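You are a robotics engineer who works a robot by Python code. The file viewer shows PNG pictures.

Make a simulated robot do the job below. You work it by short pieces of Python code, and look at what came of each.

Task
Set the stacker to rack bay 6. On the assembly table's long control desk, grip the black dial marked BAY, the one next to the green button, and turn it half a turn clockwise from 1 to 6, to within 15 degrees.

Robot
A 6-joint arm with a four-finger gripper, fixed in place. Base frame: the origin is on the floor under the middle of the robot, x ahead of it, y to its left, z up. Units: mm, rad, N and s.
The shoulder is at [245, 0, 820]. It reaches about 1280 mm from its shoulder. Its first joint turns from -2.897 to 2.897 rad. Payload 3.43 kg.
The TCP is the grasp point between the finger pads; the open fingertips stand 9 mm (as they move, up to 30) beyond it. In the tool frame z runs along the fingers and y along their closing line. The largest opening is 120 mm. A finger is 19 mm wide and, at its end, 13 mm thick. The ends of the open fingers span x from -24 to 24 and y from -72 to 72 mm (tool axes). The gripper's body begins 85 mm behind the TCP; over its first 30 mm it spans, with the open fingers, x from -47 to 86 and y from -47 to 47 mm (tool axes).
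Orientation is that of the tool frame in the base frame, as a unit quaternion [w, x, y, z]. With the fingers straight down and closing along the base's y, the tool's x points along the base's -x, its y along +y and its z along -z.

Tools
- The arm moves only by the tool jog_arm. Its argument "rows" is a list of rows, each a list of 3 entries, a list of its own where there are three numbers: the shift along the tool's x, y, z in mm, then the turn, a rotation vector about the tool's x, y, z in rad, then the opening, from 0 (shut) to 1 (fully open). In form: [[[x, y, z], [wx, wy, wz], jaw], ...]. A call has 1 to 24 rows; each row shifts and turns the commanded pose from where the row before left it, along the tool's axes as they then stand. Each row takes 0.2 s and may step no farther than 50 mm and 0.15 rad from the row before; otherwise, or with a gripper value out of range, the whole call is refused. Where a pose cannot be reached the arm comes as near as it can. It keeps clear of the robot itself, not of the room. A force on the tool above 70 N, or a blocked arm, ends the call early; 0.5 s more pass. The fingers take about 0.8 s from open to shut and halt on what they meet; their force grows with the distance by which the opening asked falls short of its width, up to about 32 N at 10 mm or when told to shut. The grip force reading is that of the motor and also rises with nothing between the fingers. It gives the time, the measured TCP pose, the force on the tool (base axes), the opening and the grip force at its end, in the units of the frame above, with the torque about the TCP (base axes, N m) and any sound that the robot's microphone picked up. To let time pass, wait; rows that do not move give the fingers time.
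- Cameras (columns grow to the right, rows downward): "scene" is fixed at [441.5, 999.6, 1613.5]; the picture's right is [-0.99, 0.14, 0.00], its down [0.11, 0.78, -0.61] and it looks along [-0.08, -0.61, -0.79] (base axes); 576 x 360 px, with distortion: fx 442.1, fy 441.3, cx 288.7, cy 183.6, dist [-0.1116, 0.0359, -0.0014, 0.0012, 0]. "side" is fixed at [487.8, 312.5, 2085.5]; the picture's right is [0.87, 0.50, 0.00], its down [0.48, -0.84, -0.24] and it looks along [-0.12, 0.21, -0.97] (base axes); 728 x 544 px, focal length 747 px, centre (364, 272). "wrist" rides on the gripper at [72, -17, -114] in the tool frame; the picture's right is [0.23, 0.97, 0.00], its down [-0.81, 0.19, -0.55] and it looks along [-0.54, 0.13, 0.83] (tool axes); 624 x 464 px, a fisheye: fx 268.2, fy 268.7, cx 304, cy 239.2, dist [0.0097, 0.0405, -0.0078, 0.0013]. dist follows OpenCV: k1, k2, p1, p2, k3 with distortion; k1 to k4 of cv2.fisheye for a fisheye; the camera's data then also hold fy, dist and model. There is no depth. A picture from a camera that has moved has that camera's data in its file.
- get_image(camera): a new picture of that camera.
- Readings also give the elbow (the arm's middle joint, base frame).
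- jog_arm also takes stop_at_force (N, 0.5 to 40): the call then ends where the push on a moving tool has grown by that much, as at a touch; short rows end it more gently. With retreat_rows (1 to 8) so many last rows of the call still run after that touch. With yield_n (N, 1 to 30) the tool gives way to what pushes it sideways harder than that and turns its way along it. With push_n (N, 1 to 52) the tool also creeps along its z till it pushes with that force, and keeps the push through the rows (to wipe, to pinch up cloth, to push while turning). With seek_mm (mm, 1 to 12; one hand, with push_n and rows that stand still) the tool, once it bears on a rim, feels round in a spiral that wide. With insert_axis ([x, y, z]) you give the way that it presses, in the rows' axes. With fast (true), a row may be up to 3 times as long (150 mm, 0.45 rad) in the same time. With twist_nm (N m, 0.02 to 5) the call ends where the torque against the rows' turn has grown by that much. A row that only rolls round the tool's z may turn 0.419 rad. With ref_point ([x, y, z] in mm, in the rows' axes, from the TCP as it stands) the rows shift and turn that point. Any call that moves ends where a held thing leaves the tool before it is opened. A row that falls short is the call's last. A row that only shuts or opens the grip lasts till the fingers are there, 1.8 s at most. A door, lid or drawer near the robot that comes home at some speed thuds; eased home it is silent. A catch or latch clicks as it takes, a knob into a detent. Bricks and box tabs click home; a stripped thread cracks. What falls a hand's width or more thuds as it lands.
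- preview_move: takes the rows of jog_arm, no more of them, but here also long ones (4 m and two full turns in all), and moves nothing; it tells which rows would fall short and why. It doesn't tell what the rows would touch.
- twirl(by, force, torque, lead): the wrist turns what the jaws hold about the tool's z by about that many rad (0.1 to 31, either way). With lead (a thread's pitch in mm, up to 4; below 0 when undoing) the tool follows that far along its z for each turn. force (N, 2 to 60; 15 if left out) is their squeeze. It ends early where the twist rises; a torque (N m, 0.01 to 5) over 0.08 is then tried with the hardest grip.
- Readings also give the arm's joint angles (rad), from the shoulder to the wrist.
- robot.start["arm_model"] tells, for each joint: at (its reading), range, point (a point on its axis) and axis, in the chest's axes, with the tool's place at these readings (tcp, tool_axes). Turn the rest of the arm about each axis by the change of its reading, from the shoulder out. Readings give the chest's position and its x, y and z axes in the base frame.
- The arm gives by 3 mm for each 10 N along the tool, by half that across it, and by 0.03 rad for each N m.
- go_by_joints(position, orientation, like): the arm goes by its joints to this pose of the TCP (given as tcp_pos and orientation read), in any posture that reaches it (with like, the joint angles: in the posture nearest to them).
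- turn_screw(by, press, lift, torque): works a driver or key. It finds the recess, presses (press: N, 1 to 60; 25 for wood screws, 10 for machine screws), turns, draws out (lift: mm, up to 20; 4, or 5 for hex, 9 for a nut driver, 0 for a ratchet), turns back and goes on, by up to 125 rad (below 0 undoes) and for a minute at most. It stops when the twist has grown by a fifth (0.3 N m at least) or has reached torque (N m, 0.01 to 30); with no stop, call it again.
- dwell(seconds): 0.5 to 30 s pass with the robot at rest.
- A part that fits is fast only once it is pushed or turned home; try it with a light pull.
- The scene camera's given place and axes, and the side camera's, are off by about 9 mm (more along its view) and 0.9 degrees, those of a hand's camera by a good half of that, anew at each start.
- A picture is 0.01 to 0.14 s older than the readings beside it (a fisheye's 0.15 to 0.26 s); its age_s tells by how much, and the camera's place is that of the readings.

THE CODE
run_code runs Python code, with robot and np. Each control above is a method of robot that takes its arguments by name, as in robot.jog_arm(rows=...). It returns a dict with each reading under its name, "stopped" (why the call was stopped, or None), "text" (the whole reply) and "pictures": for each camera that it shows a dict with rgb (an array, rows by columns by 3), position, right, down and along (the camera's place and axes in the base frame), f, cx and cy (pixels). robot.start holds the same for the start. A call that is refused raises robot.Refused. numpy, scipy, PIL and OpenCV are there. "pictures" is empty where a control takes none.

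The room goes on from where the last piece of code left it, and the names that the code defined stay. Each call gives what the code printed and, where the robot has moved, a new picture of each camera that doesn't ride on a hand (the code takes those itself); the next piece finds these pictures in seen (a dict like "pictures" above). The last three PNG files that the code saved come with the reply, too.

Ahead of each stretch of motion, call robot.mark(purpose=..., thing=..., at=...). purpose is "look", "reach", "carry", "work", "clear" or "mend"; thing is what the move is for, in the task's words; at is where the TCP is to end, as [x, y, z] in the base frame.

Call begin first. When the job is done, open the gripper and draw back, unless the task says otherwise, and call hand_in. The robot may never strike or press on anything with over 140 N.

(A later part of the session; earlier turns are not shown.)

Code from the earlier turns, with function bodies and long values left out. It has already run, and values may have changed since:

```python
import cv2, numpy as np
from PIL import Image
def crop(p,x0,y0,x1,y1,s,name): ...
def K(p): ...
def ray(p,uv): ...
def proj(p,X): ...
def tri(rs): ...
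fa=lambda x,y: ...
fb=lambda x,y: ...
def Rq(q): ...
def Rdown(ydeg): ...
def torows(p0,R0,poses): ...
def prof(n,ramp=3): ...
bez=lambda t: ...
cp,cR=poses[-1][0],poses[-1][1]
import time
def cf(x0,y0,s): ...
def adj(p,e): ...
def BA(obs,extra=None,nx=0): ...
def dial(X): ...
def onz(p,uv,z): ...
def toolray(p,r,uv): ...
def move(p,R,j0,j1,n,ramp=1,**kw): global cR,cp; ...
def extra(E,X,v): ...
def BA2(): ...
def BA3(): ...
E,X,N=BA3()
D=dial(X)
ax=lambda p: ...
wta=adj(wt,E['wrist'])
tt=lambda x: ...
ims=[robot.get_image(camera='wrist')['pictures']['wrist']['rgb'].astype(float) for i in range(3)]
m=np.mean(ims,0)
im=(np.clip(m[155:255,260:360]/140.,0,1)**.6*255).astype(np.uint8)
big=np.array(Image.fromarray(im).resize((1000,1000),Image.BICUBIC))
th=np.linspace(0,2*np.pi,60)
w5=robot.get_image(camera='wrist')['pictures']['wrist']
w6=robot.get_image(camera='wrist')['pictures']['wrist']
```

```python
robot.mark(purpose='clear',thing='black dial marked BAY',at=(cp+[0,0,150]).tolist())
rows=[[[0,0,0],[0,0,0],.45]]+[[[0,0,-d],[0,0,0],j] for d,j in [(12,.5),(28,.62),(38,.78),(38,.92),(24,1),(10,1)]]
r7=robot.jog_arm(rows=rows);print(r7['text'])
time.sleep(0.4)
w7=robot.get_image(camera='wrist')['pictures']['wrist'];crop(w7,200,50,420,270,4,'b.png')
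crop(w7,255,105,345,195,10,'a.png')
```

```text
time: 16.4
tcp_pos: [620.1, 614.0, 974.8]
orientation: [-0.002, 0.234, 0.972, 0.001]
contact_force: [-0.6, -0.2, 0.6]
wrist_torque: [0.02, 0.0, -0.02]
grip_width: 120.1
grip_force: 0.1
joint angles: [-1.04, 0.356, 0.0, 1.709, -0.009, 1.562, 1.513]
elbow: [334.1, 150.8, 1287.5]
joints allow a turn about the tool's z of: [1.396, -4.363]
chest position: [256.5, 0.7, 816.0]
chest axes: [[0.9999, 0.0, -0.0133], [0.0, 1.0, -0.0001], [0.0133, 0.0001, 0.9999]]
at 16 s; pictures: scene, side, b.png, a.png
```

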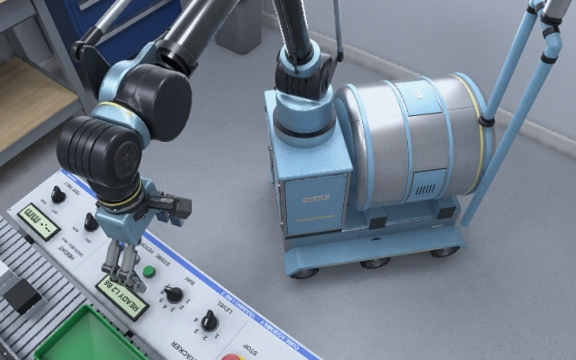

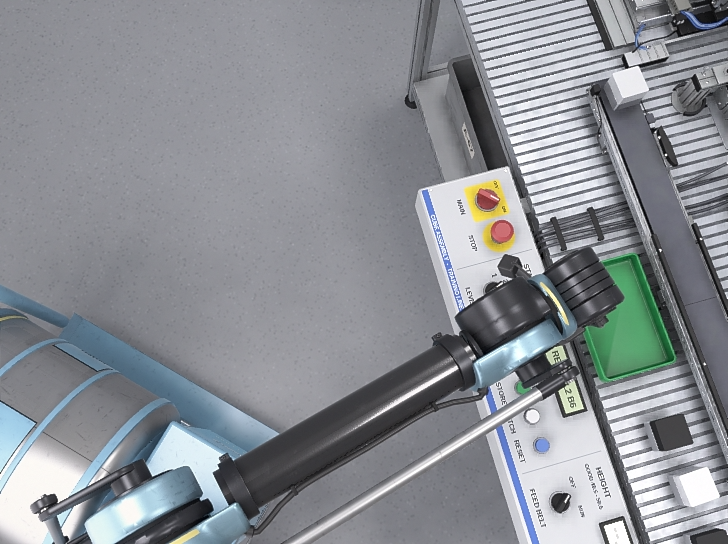

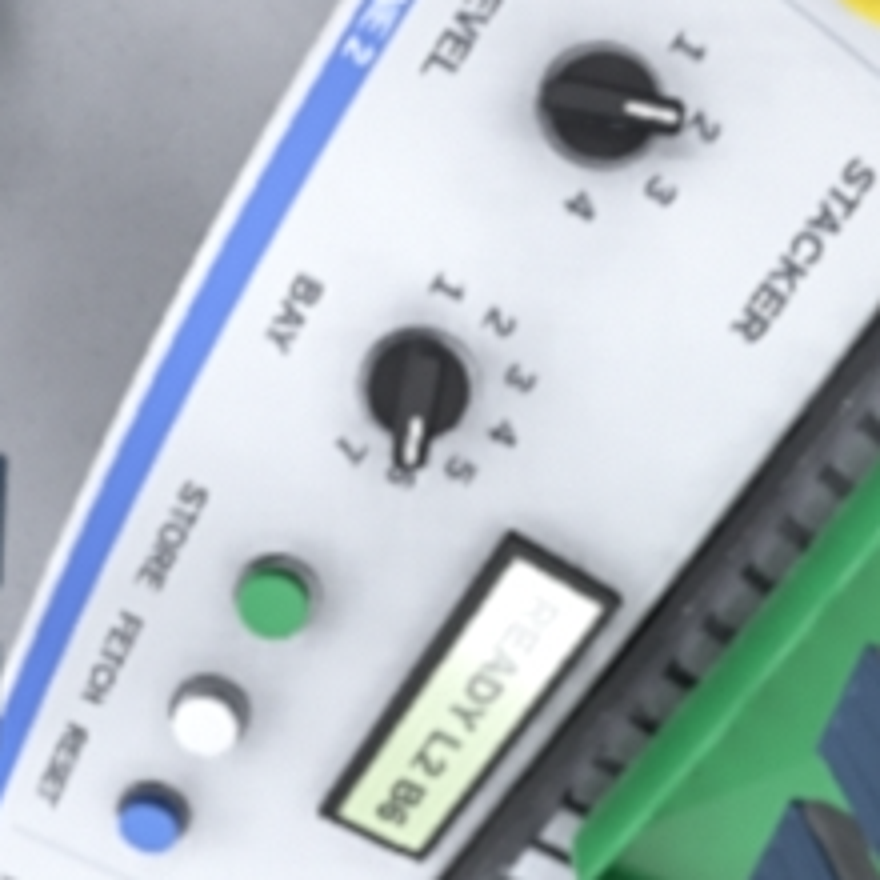

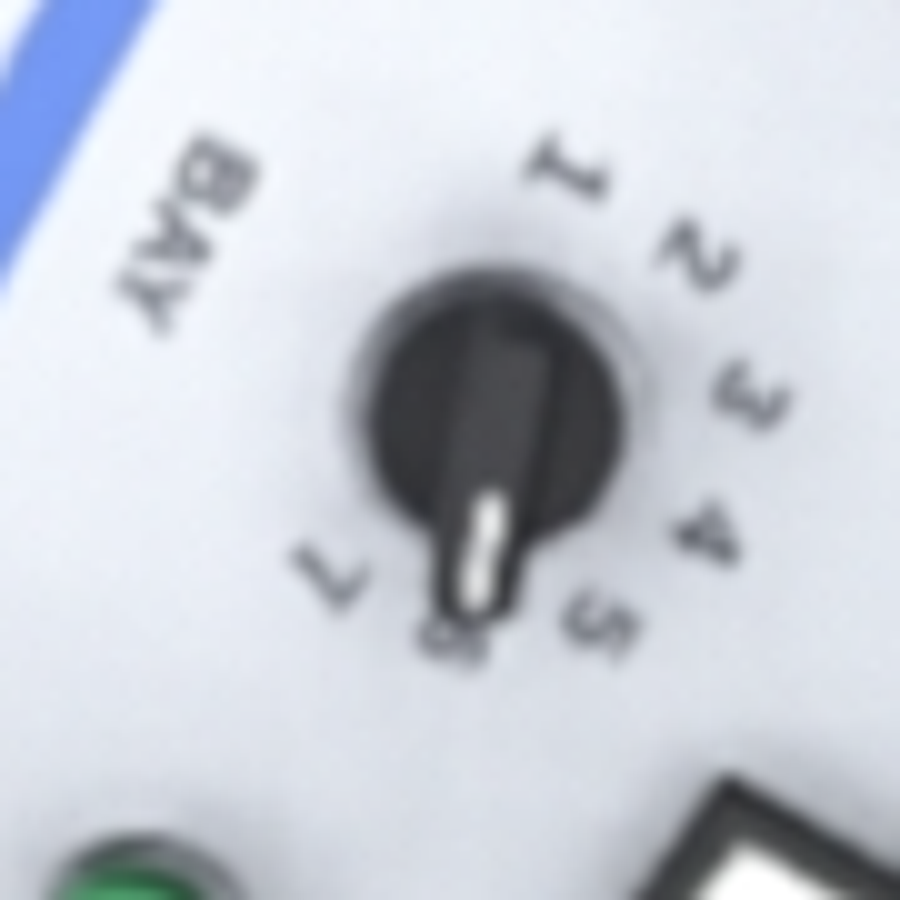

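```python
f7=cf(255,105,10);wa=adj(w7,E['wrist']);zt=X['baymark'][2]
for a,b in [((492,492),(475,610)),((515,342),(473,620))]:
    d=onz(wa,f7(*b),zt)-onz(wa,f7(*a),zt);ang=np.degrees(np.arctan2(d[1],d[0]));print('turned clockwise by',np.degrees(D[3])-ang)
```

```text
turned clockwise by 174.48678938981516
turned clockwise by 174.81993230923905
at 16 s; pictures: none, as the robot has not moved
```

Request:
hand_in()

```text
Handed in.
```

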